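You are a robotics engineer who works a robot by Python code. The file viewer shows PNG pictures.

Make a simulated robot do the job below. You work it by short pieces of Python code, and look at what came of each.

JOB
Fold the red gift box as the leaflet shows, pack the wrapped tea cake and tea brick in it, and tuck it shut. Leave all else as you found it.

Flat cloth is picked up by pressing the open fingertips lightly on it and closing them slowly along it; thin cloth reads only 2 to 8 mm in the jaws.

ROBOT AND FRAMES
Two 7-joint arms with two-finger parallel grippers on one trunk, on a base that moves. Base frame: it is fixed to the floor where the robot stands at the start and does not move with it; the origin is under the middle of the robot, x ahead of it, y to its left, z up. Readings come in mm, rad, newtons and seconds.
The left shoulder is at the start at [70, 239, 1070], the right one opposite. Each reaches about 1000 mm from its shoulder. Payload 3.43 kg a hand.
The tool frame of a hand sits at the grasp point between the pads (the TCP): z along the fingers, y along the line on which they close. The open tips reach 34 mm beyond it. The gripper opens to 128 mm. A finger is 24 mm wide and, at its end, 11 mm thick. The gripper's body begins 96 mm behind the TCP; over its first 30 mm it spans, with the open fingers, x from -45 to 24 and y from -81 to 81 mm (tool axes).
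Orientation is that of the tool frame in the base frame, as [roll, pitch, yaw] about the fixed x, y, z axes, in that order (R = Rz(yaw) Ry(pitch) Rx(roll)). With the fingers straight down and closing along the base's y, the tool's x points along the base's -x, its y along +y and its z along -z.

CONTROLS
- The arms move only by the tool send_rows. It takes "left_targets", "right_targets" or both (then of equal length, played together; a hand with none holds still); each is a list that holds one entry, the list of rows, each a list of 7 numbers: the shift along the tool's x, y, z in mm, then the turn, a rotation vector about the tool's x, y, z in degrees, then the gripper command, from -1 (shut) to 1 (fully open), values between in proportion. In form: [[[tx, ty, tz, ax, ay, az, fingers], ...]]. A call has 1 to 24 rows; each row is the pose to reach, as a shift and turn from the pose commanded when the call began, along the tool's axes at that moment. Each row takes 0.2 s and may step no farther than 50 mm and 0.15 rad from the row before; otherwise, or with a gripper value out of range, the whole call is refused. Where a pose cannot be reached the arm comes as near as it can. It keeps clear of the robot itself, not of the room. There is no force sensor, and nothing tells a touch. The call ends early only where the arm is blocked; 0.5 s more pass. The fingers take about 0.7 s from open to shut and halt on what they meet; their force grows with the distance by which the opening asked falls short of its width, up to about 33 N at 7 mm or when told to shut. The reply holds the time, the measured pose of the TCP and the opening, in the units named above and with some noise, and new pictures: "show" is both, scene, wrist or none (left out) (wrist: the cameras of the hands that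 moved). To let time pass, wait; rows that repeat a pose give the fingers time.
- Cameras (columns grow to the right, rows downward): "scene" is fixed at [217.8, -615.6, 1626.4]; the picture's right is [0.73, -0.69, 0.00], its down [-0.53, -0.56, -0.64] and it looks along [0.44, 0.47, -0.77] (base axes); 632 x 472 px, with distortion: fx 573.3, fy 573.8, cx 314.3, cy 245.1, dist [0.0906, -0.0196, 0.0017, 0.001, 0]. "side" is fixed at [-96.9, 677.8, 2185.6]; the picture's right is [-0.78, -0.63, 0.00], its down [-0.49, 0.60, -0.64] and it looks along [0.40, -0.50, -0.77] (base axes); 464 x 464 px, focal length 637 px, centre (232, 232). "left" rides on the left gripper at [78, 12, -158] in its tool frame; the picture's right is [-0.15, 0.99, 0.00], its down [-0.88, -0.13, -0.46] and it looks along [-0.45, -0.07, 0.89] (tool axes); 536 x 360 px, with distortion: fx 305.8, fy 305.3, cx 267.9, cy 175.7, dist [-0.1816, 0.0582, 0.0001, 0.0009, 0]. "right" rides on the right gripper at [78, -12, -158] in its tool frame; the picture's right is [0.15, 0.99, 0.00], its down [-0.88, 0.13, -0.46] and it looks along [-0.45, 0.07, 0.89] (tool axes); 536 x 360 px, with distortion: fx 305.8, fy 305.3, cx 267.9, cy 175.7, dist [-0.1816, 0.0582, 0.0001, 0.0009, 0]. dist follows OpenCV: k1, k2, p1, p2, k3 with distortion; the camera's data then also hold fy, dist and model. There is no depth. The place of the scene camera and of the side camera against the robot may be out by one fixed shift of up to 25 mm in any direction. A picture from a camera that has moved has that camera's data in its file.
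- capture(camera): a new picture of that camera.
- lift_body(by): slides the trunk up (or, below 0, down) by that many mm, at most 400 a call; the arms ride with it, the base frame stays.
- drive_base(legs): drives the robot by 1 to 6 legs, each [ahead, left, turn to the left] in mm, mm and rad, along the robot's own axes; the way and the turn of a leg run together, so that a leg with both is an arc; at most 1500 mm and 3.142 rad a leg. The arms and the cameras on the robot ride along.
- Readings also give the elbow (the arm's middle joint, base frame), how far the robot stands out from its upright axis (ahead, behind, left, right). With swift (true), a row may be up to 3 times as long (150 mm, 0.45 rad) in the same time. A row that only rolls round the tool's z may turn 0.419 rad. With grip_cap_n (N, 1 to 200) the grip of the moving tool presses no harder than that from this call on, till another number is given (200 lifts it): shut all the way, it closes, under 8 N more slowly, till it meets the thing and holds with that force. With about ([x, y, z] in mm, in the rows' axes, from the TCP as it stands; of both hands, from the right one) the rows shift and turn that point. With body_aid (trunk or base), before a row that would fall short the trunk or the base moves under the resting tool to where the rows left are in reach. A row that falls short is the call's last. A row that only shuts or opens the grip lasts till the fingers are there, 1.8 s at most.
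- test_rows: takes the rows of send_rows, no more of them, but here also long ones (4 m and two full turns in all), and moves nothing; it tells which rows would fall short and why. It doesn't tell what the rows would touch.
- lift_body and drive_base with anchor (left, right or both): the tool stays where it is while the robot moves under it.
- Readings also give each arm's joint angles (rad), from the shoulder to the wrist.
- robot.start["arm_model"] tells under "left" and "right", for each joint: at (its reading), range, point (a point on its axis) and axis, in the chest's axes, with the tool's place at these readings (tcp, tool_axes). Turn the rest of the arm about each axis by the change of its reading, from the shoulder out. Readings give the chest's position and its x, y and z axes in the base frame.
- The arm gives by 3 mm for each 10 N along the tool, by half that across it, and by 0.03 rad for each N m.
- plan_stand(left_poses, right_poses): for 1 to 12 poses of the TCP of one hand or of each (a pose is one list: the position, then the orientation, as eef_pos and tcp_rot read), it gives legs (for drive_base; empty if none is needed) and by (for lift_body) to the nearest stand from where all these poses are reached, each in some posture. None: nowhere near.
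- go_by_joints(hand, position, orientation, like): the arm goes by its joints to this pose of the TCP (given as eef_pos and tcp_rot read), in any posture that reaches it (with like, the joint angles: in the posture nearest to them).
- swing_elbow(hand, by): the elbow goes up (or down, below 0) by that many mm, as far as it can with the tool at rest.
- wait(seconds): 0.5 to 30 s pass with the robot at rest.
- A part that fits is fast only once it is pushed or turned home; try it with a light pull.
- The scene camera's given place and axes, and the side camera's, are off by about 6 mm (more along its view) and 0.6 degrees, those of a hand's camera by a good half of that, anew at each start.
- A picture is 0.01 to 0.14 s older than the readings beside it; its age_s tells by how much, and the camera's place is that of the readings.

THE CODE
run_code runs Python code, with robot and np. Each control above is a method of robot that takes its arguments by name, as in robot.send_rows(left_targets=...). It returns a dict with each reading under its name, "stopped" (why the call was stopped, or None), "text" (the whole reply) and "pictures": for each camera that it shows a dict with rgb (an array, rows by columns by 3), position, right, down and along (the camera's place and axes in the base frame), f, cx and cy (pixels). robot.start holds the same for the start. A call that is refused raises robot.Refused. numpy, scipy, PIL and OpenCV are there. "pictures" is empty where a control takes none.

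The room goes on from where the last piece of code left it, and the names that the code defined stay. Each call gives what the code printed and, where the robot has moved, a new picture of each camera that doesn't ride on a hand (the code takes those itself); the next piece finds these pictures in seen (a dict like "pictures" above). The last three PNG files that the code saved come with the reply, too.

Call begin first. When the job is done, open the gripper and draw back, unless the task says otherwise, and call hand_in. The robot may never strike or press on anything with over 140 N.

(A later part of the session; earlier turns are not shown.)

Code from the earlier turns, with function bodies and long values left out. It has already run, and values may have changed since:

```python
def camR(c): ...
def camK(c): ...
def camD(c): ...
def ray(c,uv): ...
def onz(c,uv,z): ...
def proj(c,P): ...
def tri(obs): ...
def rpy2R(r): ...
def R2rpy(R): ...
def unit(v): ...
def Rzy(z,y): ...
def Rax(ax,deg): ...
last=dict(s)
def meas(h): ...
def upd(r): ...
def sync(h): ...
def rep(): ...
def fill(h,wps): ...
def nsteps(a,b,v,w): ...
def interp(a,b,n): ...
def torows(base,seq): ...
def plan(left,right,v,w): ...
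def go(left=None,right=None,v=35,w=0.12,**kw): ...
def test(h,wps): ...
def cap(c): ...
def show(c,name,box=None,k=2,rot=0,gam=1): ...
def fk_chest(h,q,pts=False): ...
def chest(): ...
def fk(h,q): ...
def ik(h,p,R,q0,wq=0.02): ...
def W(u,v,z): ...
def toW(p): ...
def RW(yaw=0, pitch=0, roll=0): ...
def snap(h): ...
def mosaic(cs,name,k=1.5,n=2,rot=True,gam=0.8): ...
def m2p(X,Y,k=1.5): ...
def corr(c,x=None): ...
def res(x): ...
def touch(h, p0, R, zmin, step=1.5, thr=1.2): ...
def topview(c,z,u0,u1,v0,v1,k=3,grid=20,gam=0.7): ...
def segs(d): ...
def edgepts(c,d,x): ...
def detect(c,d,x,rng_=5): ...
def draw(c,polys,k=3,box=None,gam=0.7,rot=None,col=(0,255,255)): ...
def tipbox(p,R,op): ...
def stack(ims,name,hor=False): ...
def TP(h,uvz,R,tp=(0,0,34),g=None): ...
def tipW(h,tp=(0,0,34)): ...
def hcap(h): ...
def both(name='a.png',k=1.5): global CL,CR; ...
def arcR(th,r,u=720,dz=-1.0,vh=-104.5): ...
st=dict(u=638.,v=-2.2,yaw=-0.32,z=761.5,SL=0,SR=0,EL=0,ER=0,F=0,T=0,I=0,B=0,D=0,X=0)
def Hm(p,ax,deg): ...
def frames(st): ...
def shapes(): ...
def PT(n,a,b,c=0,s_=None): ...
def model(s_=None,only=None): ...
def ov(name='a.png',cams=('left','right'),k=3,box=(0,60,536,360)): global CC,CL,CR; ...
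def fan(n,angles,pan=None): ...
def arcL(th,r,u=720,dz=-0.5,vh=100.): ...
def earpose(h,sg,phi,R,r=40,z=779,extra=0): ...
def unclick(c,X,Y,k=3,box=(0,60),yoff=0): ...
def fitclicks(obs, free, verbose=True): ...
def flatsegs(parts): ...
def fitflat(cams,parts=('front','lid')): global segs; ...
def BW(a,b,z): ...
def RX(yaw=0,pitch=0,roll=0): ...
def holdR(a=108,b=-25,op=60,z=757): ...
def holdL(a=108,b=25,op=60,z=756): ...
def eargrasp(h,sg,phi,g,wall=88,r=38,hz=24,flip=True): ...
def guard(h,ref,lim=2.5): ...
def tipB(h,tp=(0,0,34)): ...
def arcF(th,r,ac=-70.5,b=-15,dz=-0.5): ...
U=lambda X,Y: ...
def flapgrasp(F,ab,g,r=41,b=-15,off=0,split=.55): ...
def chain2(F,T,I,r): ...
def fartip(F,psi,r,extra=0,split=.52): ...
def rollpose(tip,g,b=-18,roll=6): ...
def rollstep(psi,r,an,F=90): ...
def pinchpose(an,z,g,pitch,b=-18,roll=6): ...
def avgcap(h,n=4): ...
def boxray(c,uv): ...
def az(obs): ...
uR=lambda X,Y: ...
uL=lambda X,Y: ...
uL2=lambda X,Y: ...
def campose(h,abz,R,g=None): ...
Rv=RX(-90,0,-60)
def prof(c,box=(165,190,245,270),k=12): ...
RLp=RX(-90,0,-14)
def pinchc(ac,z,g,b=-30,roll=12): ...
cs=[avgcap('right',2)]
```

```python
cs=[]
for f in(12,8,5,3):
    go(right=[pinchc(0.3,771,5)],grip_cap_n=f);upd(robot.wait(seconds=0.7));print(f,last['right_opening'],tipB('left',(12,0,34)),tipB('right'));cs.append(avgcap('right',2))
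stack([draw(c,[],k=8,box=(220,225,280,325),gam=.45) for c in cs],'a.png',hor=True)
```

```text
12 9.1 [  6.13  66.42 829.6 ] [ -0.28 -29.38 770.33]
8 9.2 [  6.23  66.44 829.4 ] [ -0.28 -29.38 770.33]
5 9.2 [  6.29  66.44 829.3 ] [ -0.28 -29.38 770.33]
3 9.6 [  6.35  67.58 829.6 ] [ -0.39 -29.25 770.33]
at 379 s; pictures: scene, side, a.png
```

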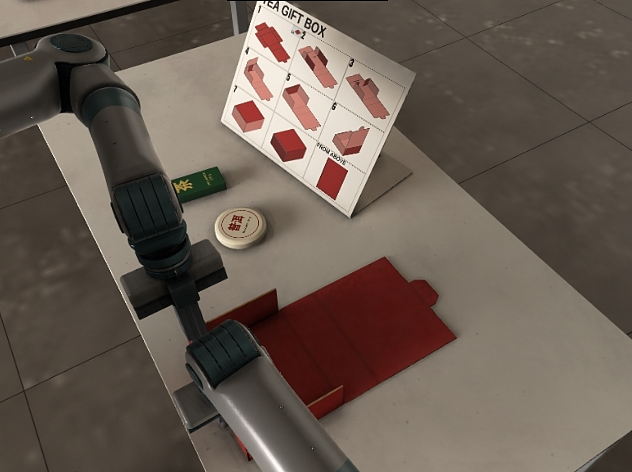

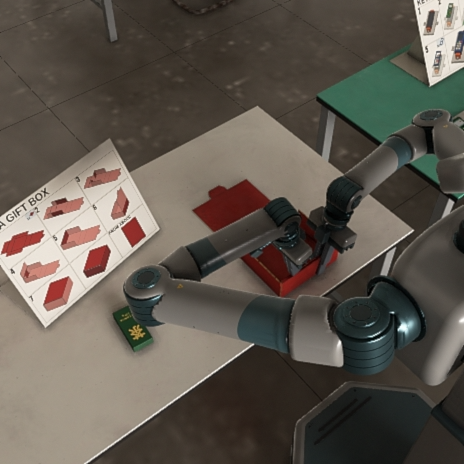

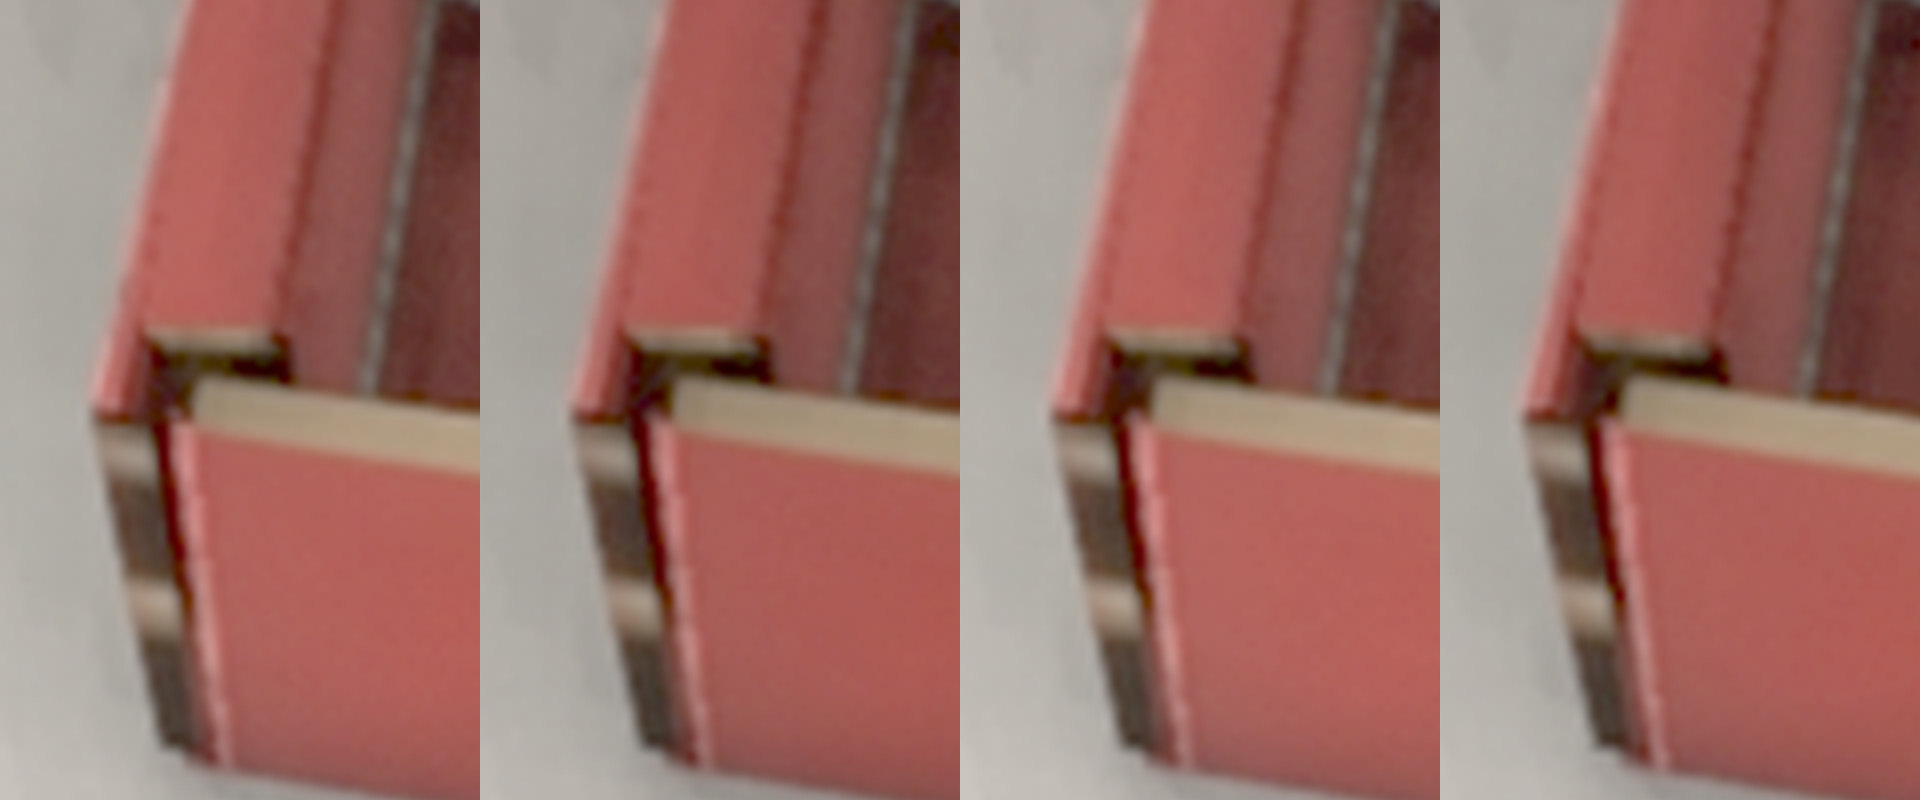

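```python
cs=[]
for z_ in(823.5,822,820.5):
    go(left=[TP('left',BW(6,66,z_),RLp,(12,0,34),0)]);upd(robot.wait(seconds=0.7));print(z_,last['right_opening'],tipB('left',(12,0,34)),tipB('right'));cs.append(avgcap('right',2))
stack([draw(c,[],k=8,box=(220,225,280,325),gam=.45) for c in cs],'a.png',hor=True)
draw(avgcap('left',2),[],k=8,box=(230,200,330,320),gam=.45).save('b.png')
```

```text
823.5 9.6 [  6.62  67.57 829.3 ] [ -0.39 -29.25 770.23]
822 9.6 [  6.62  67.57 829.2 ] [ -0.36 -29.23 770.23]
820.5 9.6 [  6.64  65.69 828.1 ] [ -0.36 -29.23 770.23]
at 382 s; pictures: scene, side, a.png, b.png
```

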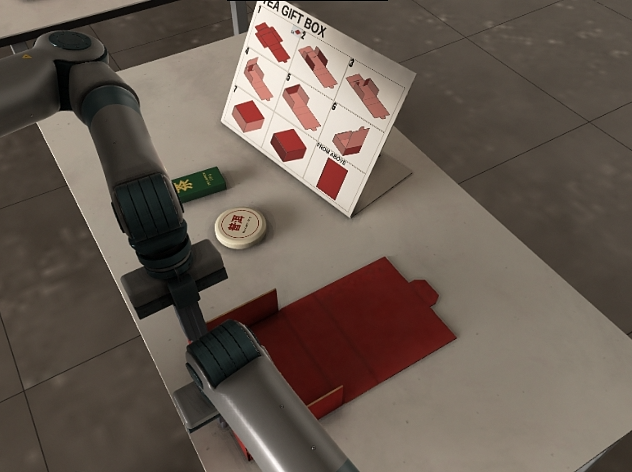

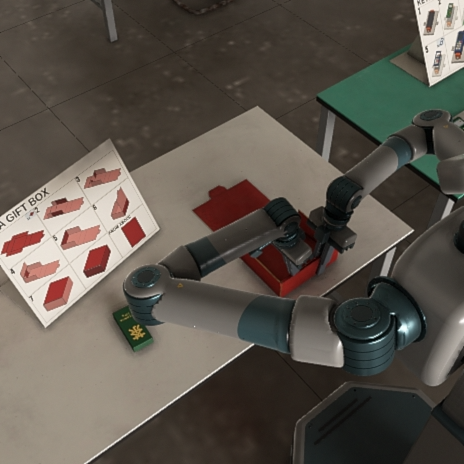

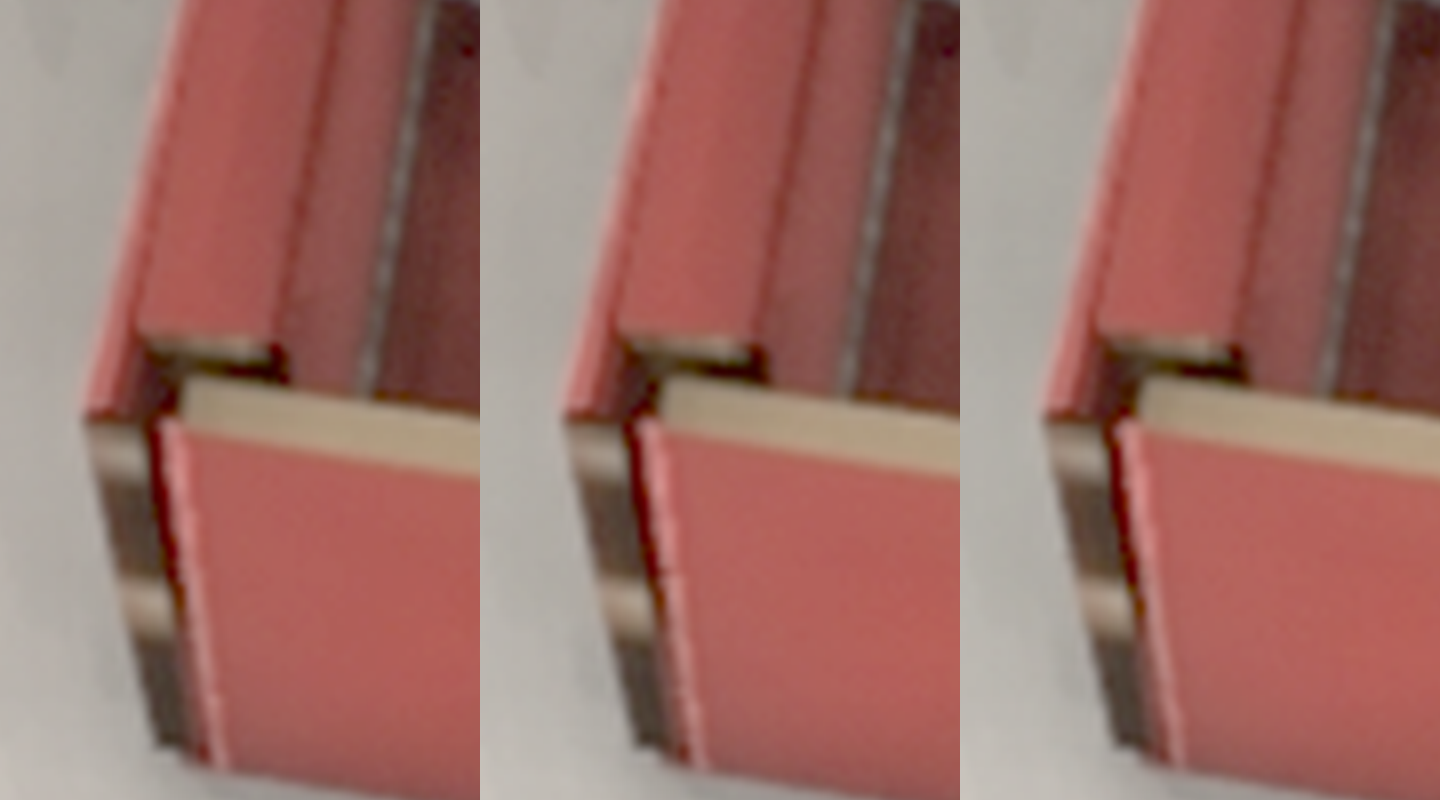

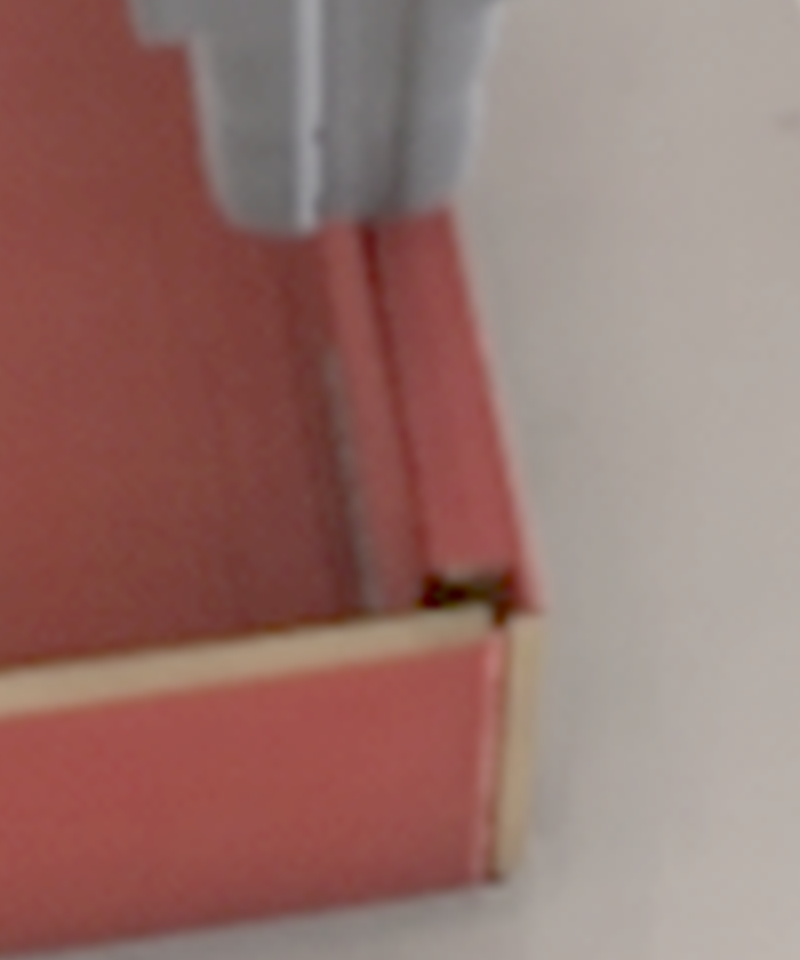

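```python
upd(robot.wait(seconds=2))
go(right=[pinchc(0.3,771,30)],grip_cap_n=200);upd(robot.wait(seconds=1));cs=[avgcap('right',2)]
go(left=[TP('left',BW(6,66,830),RLp,(12,0,34),0),TP('left',BW(6,66,845),RLp,(12,0,34),0)],v=4);upd(robot.wait(seconds=2));cs.append(avgcap('right',2))
stack([draw(c,[],k=8,box=(220,225,280,325),gam=.45) for c in cs],'a.png',hor=True)
go(right=[pinchc(0.3,870,30)],left=[TP('left',BW(0,120,890),RLp,(0,0,34),0),campose('left',(-20,260,900),Rv,0)],v=25)
go(left=[campose('left',(-20,215,852),Rv,0)],v=15);upd(robot.wait(seconds=0.5))
a2=avgcap('left',4);prof(a2).save('b.png')
```

```text
at 395 s; pictures: scene, side, a.png, b.png
```

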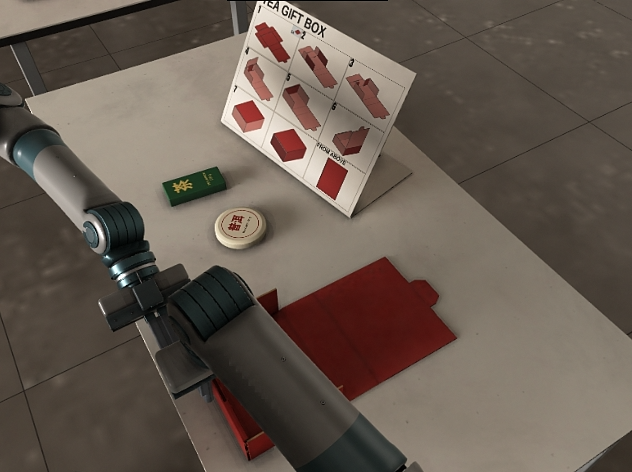

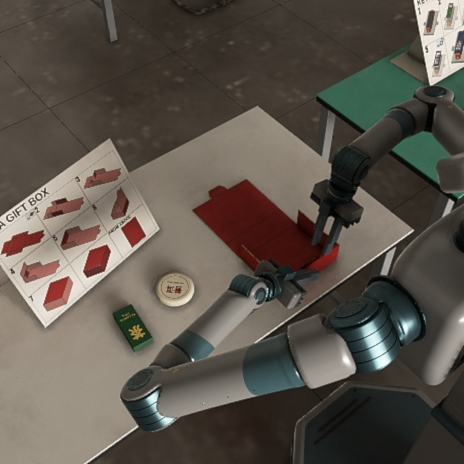

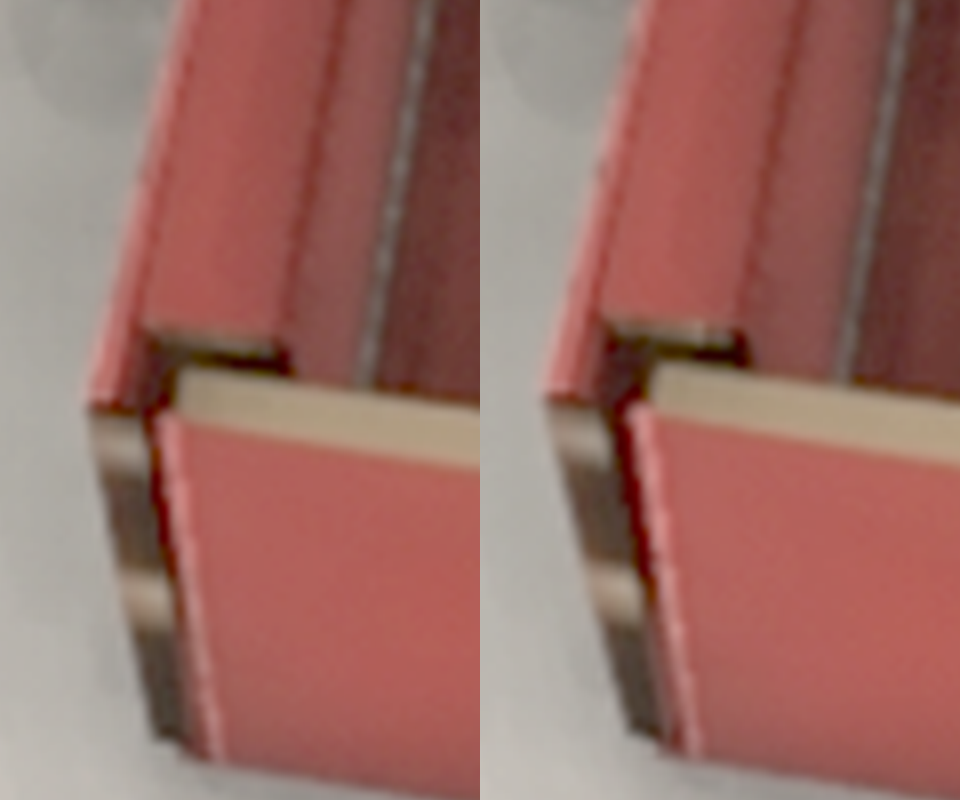

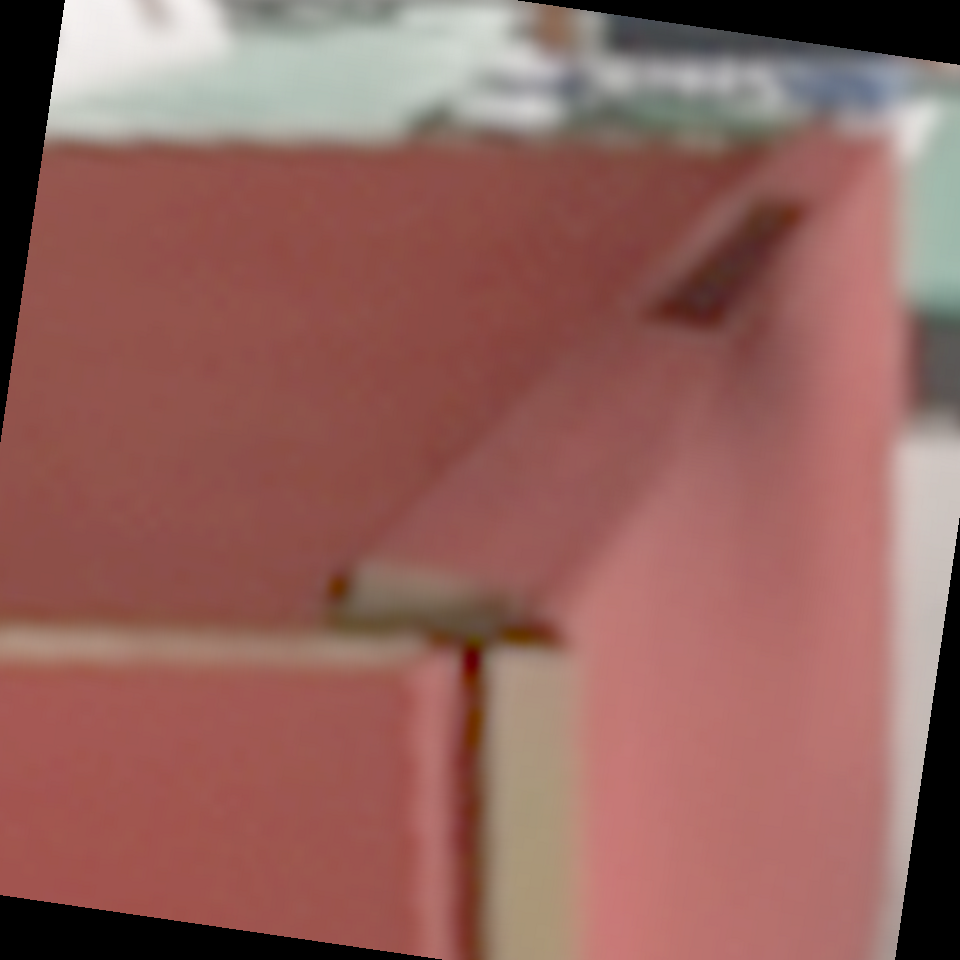

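```python
Rp=RX(90,0,0)
go(right=[TP('right',BW(6.5,-62,860),Rp,(0,0,34),0)]);upd(robot.wait(seconds=0.5))
go(right=[TP('right',BW(6.5,-62,834),Rp,(0,0,34),0)],v=8);cs=[]
for z_ in(830,827,824):
    go(right=[TP('right',BW(6.5,-62,z_),Rp,(0,0,34),0)],v=3);upd(robot.wait(seconds=0.5));print(z_,tipB('right'))
cs.append(avgcap('left',3))
go(right=[TP('right',BW(6.5,-62,845),Rp,(0,0,34),0)],v=5);upd(robot.wait(seconds=1));cs.append(avgcap('left',3))
stack([prof(c,box=(175,180,250,265),k=11) for c in cs],'a.png',hor=True)
```

```text
830 [  6.74 -60.7  830.7 ]
827 [  8.16 -60.82 830.9 ]
824 [  6.36 -61.   830.3 ]
at 403 s; pictures: scene, side, a.png
```

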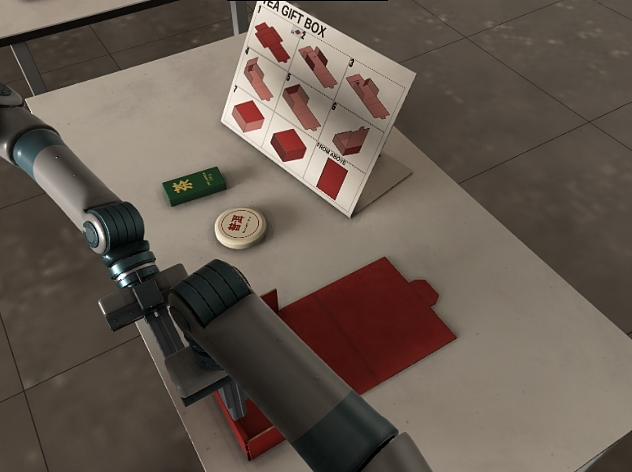

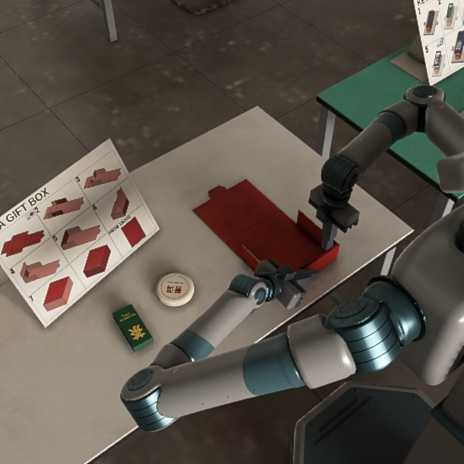

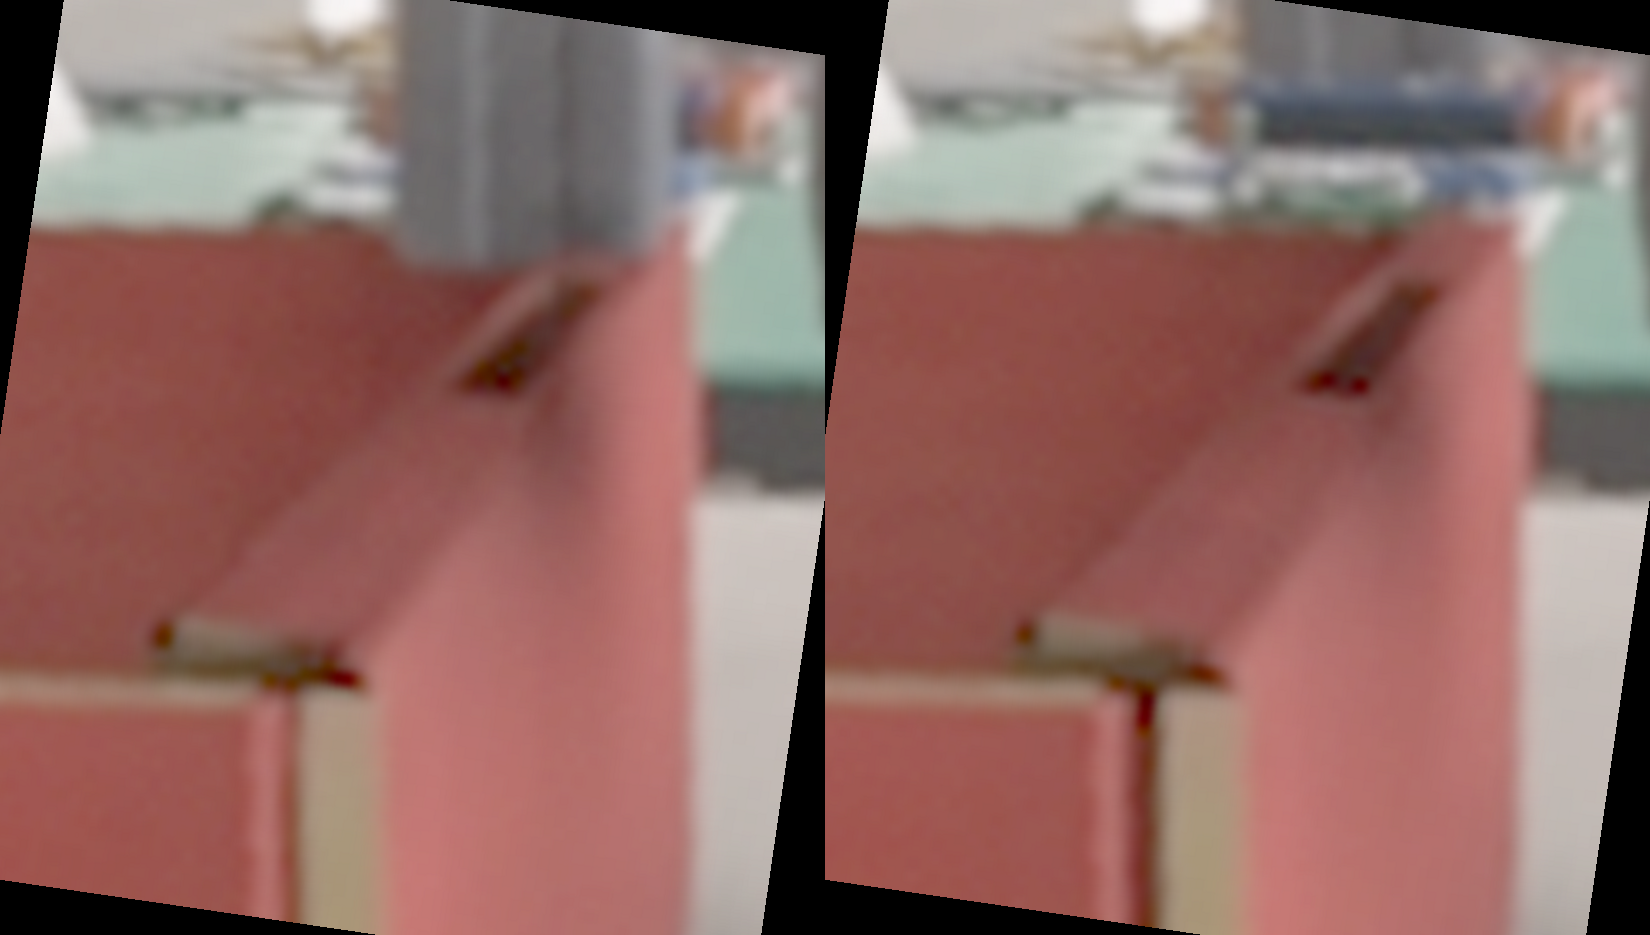

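```python
go(left=[campose('left',(-20,260,900),Rv,0),(W(450,250,960),RW(-90,0,-20),36)],right=[TP('right',BW(20,-50,880),RX(100),(0,0,34),0)])
go(right=[TP('right',BW(80,-10,880),RX(140),(0,0,34),0),TP('right',BW(70,0,860),RX(180,-25),(0,0,34),0)])
go(right=[TP('right',BW(55,0,800),RX(180,-42),(0,0,34),0),TP('right',BW(22,-2,782),RX(180,-48),(0,0,34),0)],v=15)
upd(robot.wait(seconds=0.5));a1=avgcap('right',6)
stack([draw(a1,[],k=10,box=(130,175,270,235),gam=.45),draw(a1,[],k=10,box=(270,190,410,250),gam=.45)],'a.png')
```

```text
at 411 s; pictures: scene, side, a.png
```

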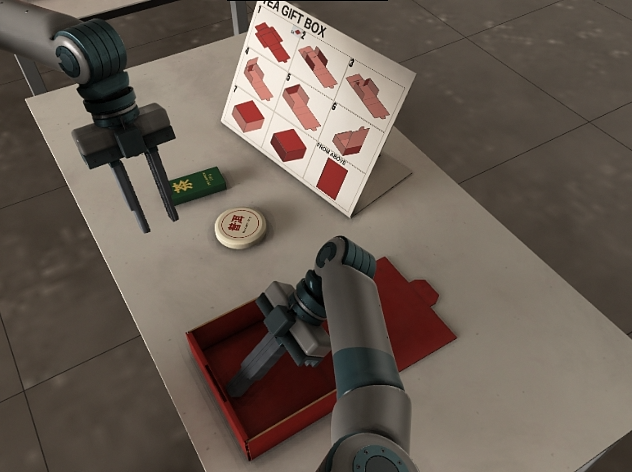

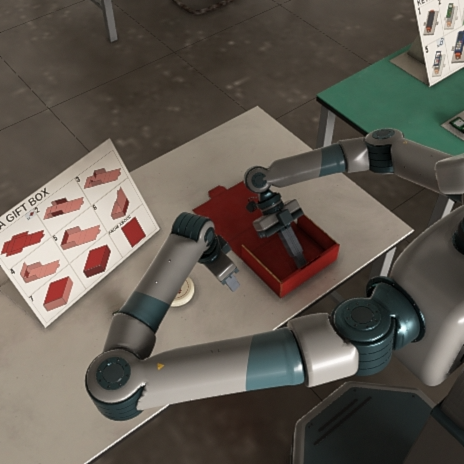

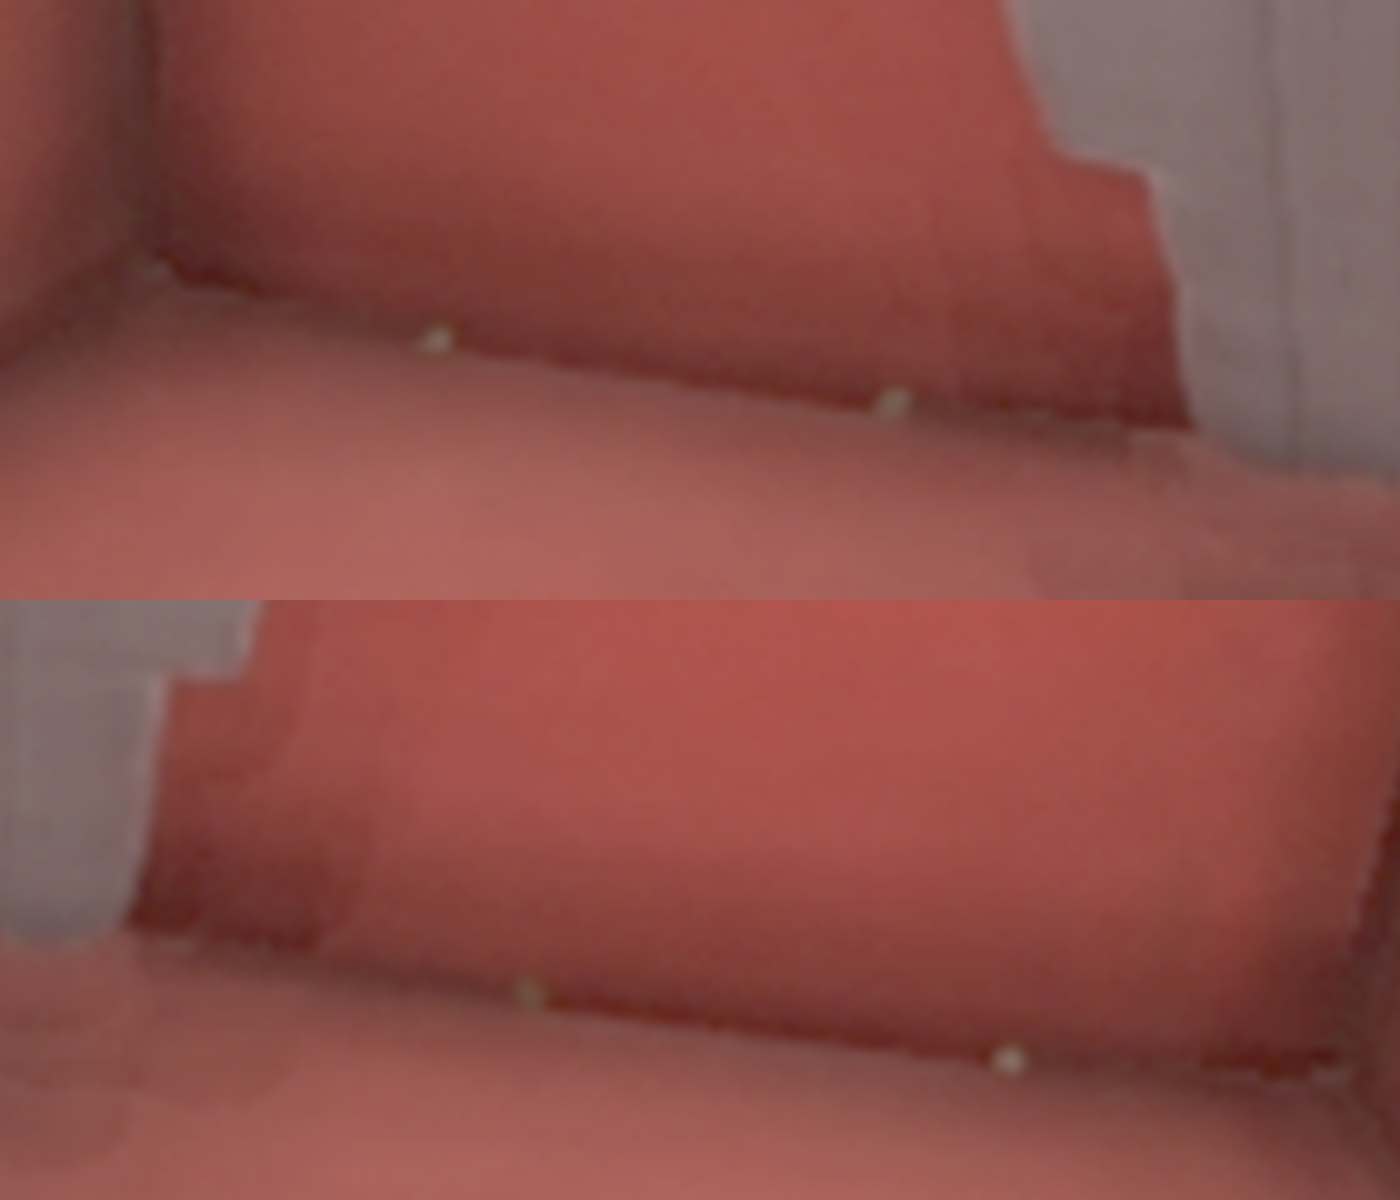

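```python
import inspect
go(right=[TP('right',BW(55,0,800),RX(180,-42)),TP('right',BW(70,0,860),RX(180,-25)),TP('right',BW(60,-60,900),RX(130)),TP('right',BW(150,-70,900),RX(90),g=110)],v=20)
rep()
ov('a.png')
```

```text
left p [469.3   7.6 958.6] err [-0.84 -0.38 -1.4 ] rot err deg [-0.19 -0.1   0.09] open 35.9 q [1.417, 1.155, -1.377, 2.281, 1.705, -1.333, -0.463] elb [365.6, 406.7, 1158.3]
right p [ 516.3 -334.6  931.3] err [ 0.48  0.8  -1.7 ] rot err deg [0.1  0.48 0.02] open 109.5 q [1.524, 0.457, -1.538, 1.833, 1.536, -1.593, -0.201] elb [347.5, -630.9, 1165.3]
at 416 s; pictures: scene, side, a.png
```

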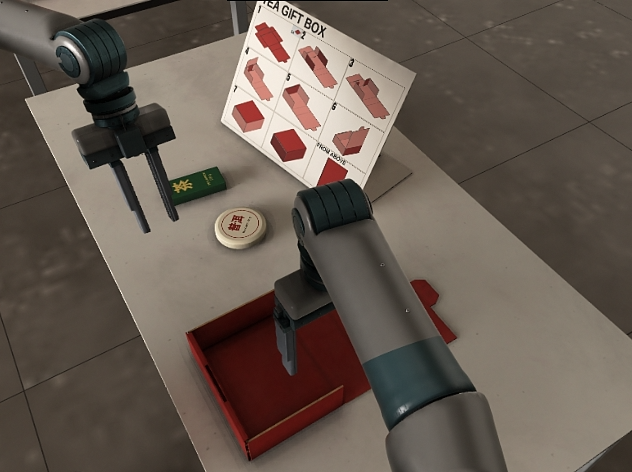

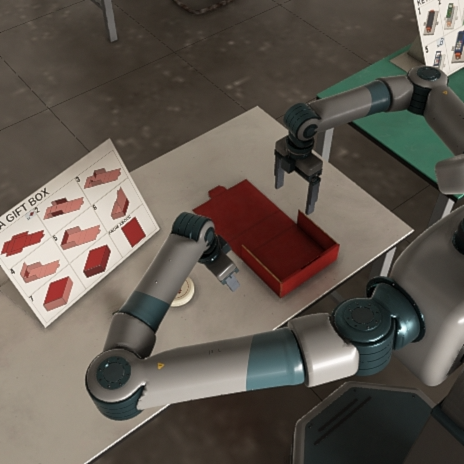

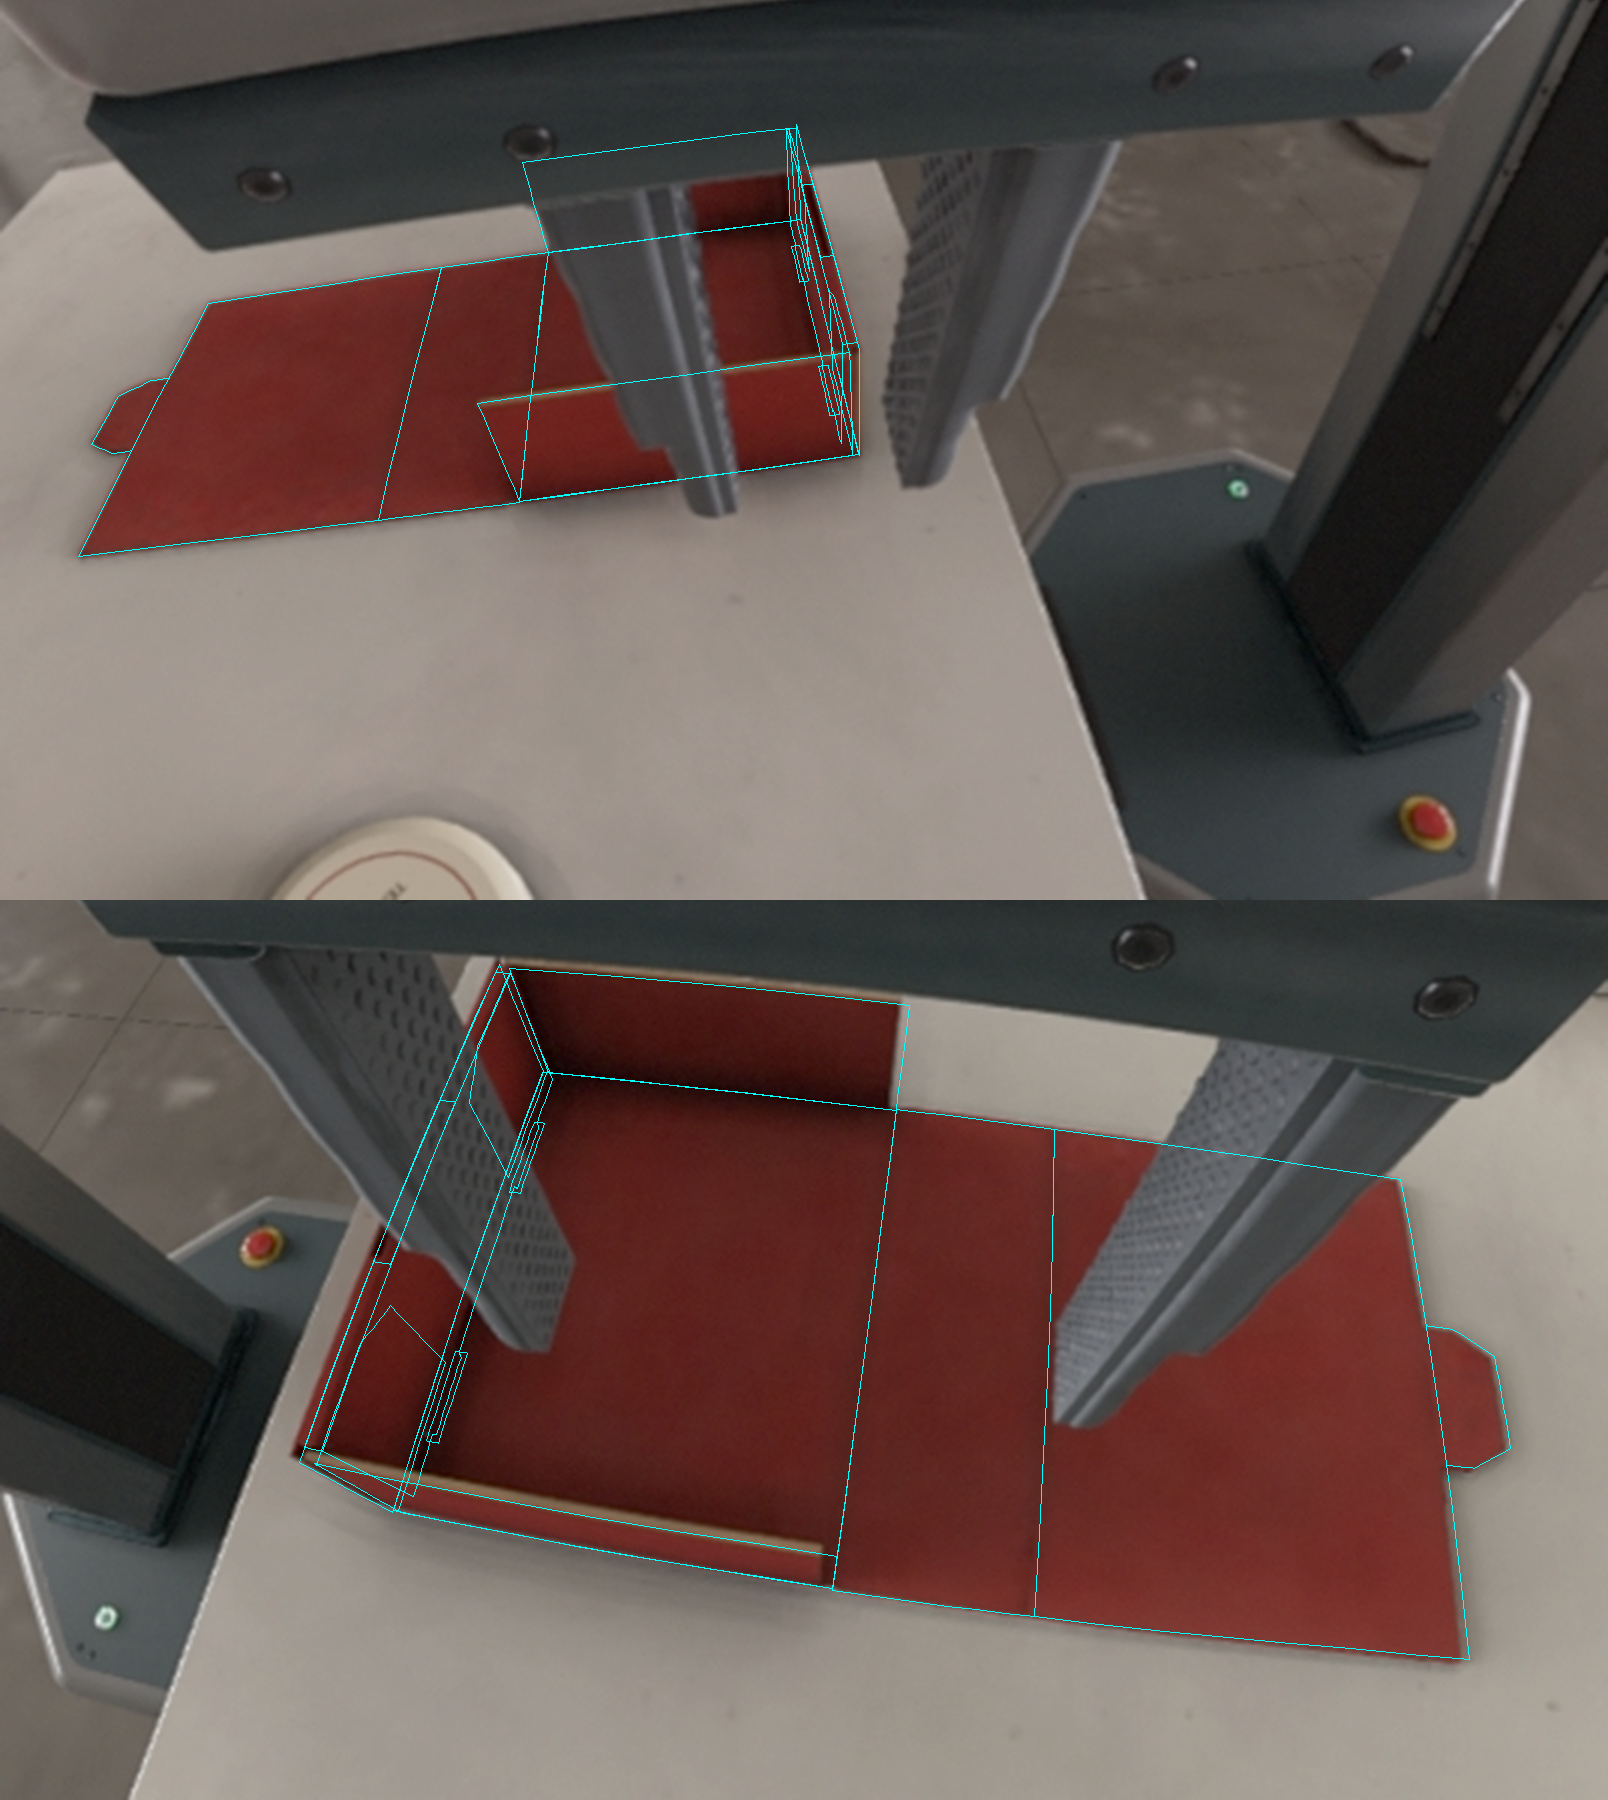

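```python
def liftR(a,z,b=-62,pitch=-1.9,g=110): return TP('right',BW(a,b,z),RX(90,pitch),(0,-g/2,34),g)
print(test('right',[liftR(402,830),liftR(402,760)]))
print(test('left',[holdL(75,60,60,900),holdL(75,-20,60,790),holdL(75,-20,60,756)]))
```

```text
every row is in reach
{'stopped': None, 'text': 'every row is in reach', 'every row is in reach': '', 'pictures': {}}
every row is in reach
{'stopped': None, 'text': 'every row is in reach', 'every row is in reach': '', 'pictures': {}}
at 416 s; pictures: scene, side
```

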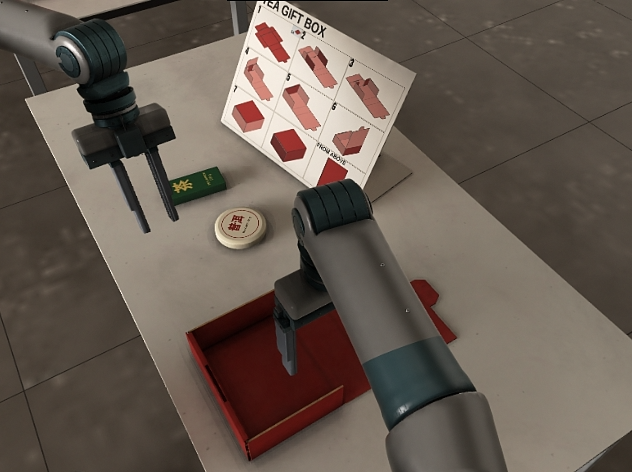

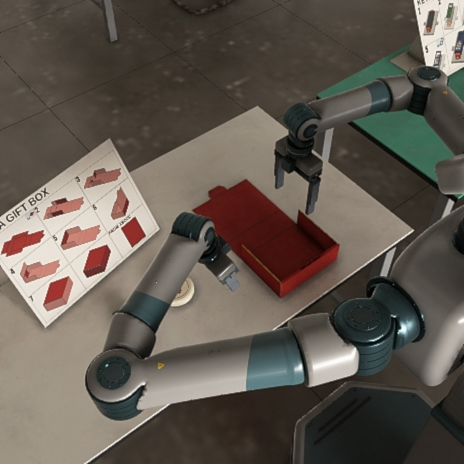

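```python
go(left=[holdL(75,40,60,900),holdL(75,-20,60,800),holdL(75,-20,60,770)],right=[liftR(300,880),liftR(402,800),liftR(402,772)],v=25)
rep()
c=avgcap('right',3)
old=dict(st)
fitflat([c],('lid',)); stR=dict(st); st.update(old)
print(tipB('right',(0,-55,34)),tipB('left',(12,0,34)))
cl=hcap('left')
stack([draw(cl,model(),k=3,box=(0,60,536,360)),draw(c,model(stR),k=3,box=(0,60,536,360))],'a.png')
```

```text
left p [ 454.1 -267.4  808.2] err [0.59 0.14 1.01] rot err deg [-0.17 -0.05 -0.21] open 59.9 q [1.183, 0.489, -1.543, 1.995, 1.223, -1.133, -0.079] elb [484.2, 168.0, 1038.4]
right p [ 711.1 -368.6  807. ] err [-0.24 -0.01  0.2 ] rot err deg [-0.09 -0.13  0.19] open 109.5 q [1.374, 0.106, -1.56, 0.778, 1.456, -1.445, -0.895] elb [404.9, -492.2, 1100.8]
pose [413.53  -5.61  -0.2 ] [10] 0.15
[401.86 -61.92 772.33] [ 75.58 -19.83 771.02]
at 420 s; pictures: scene, side, a.png
```

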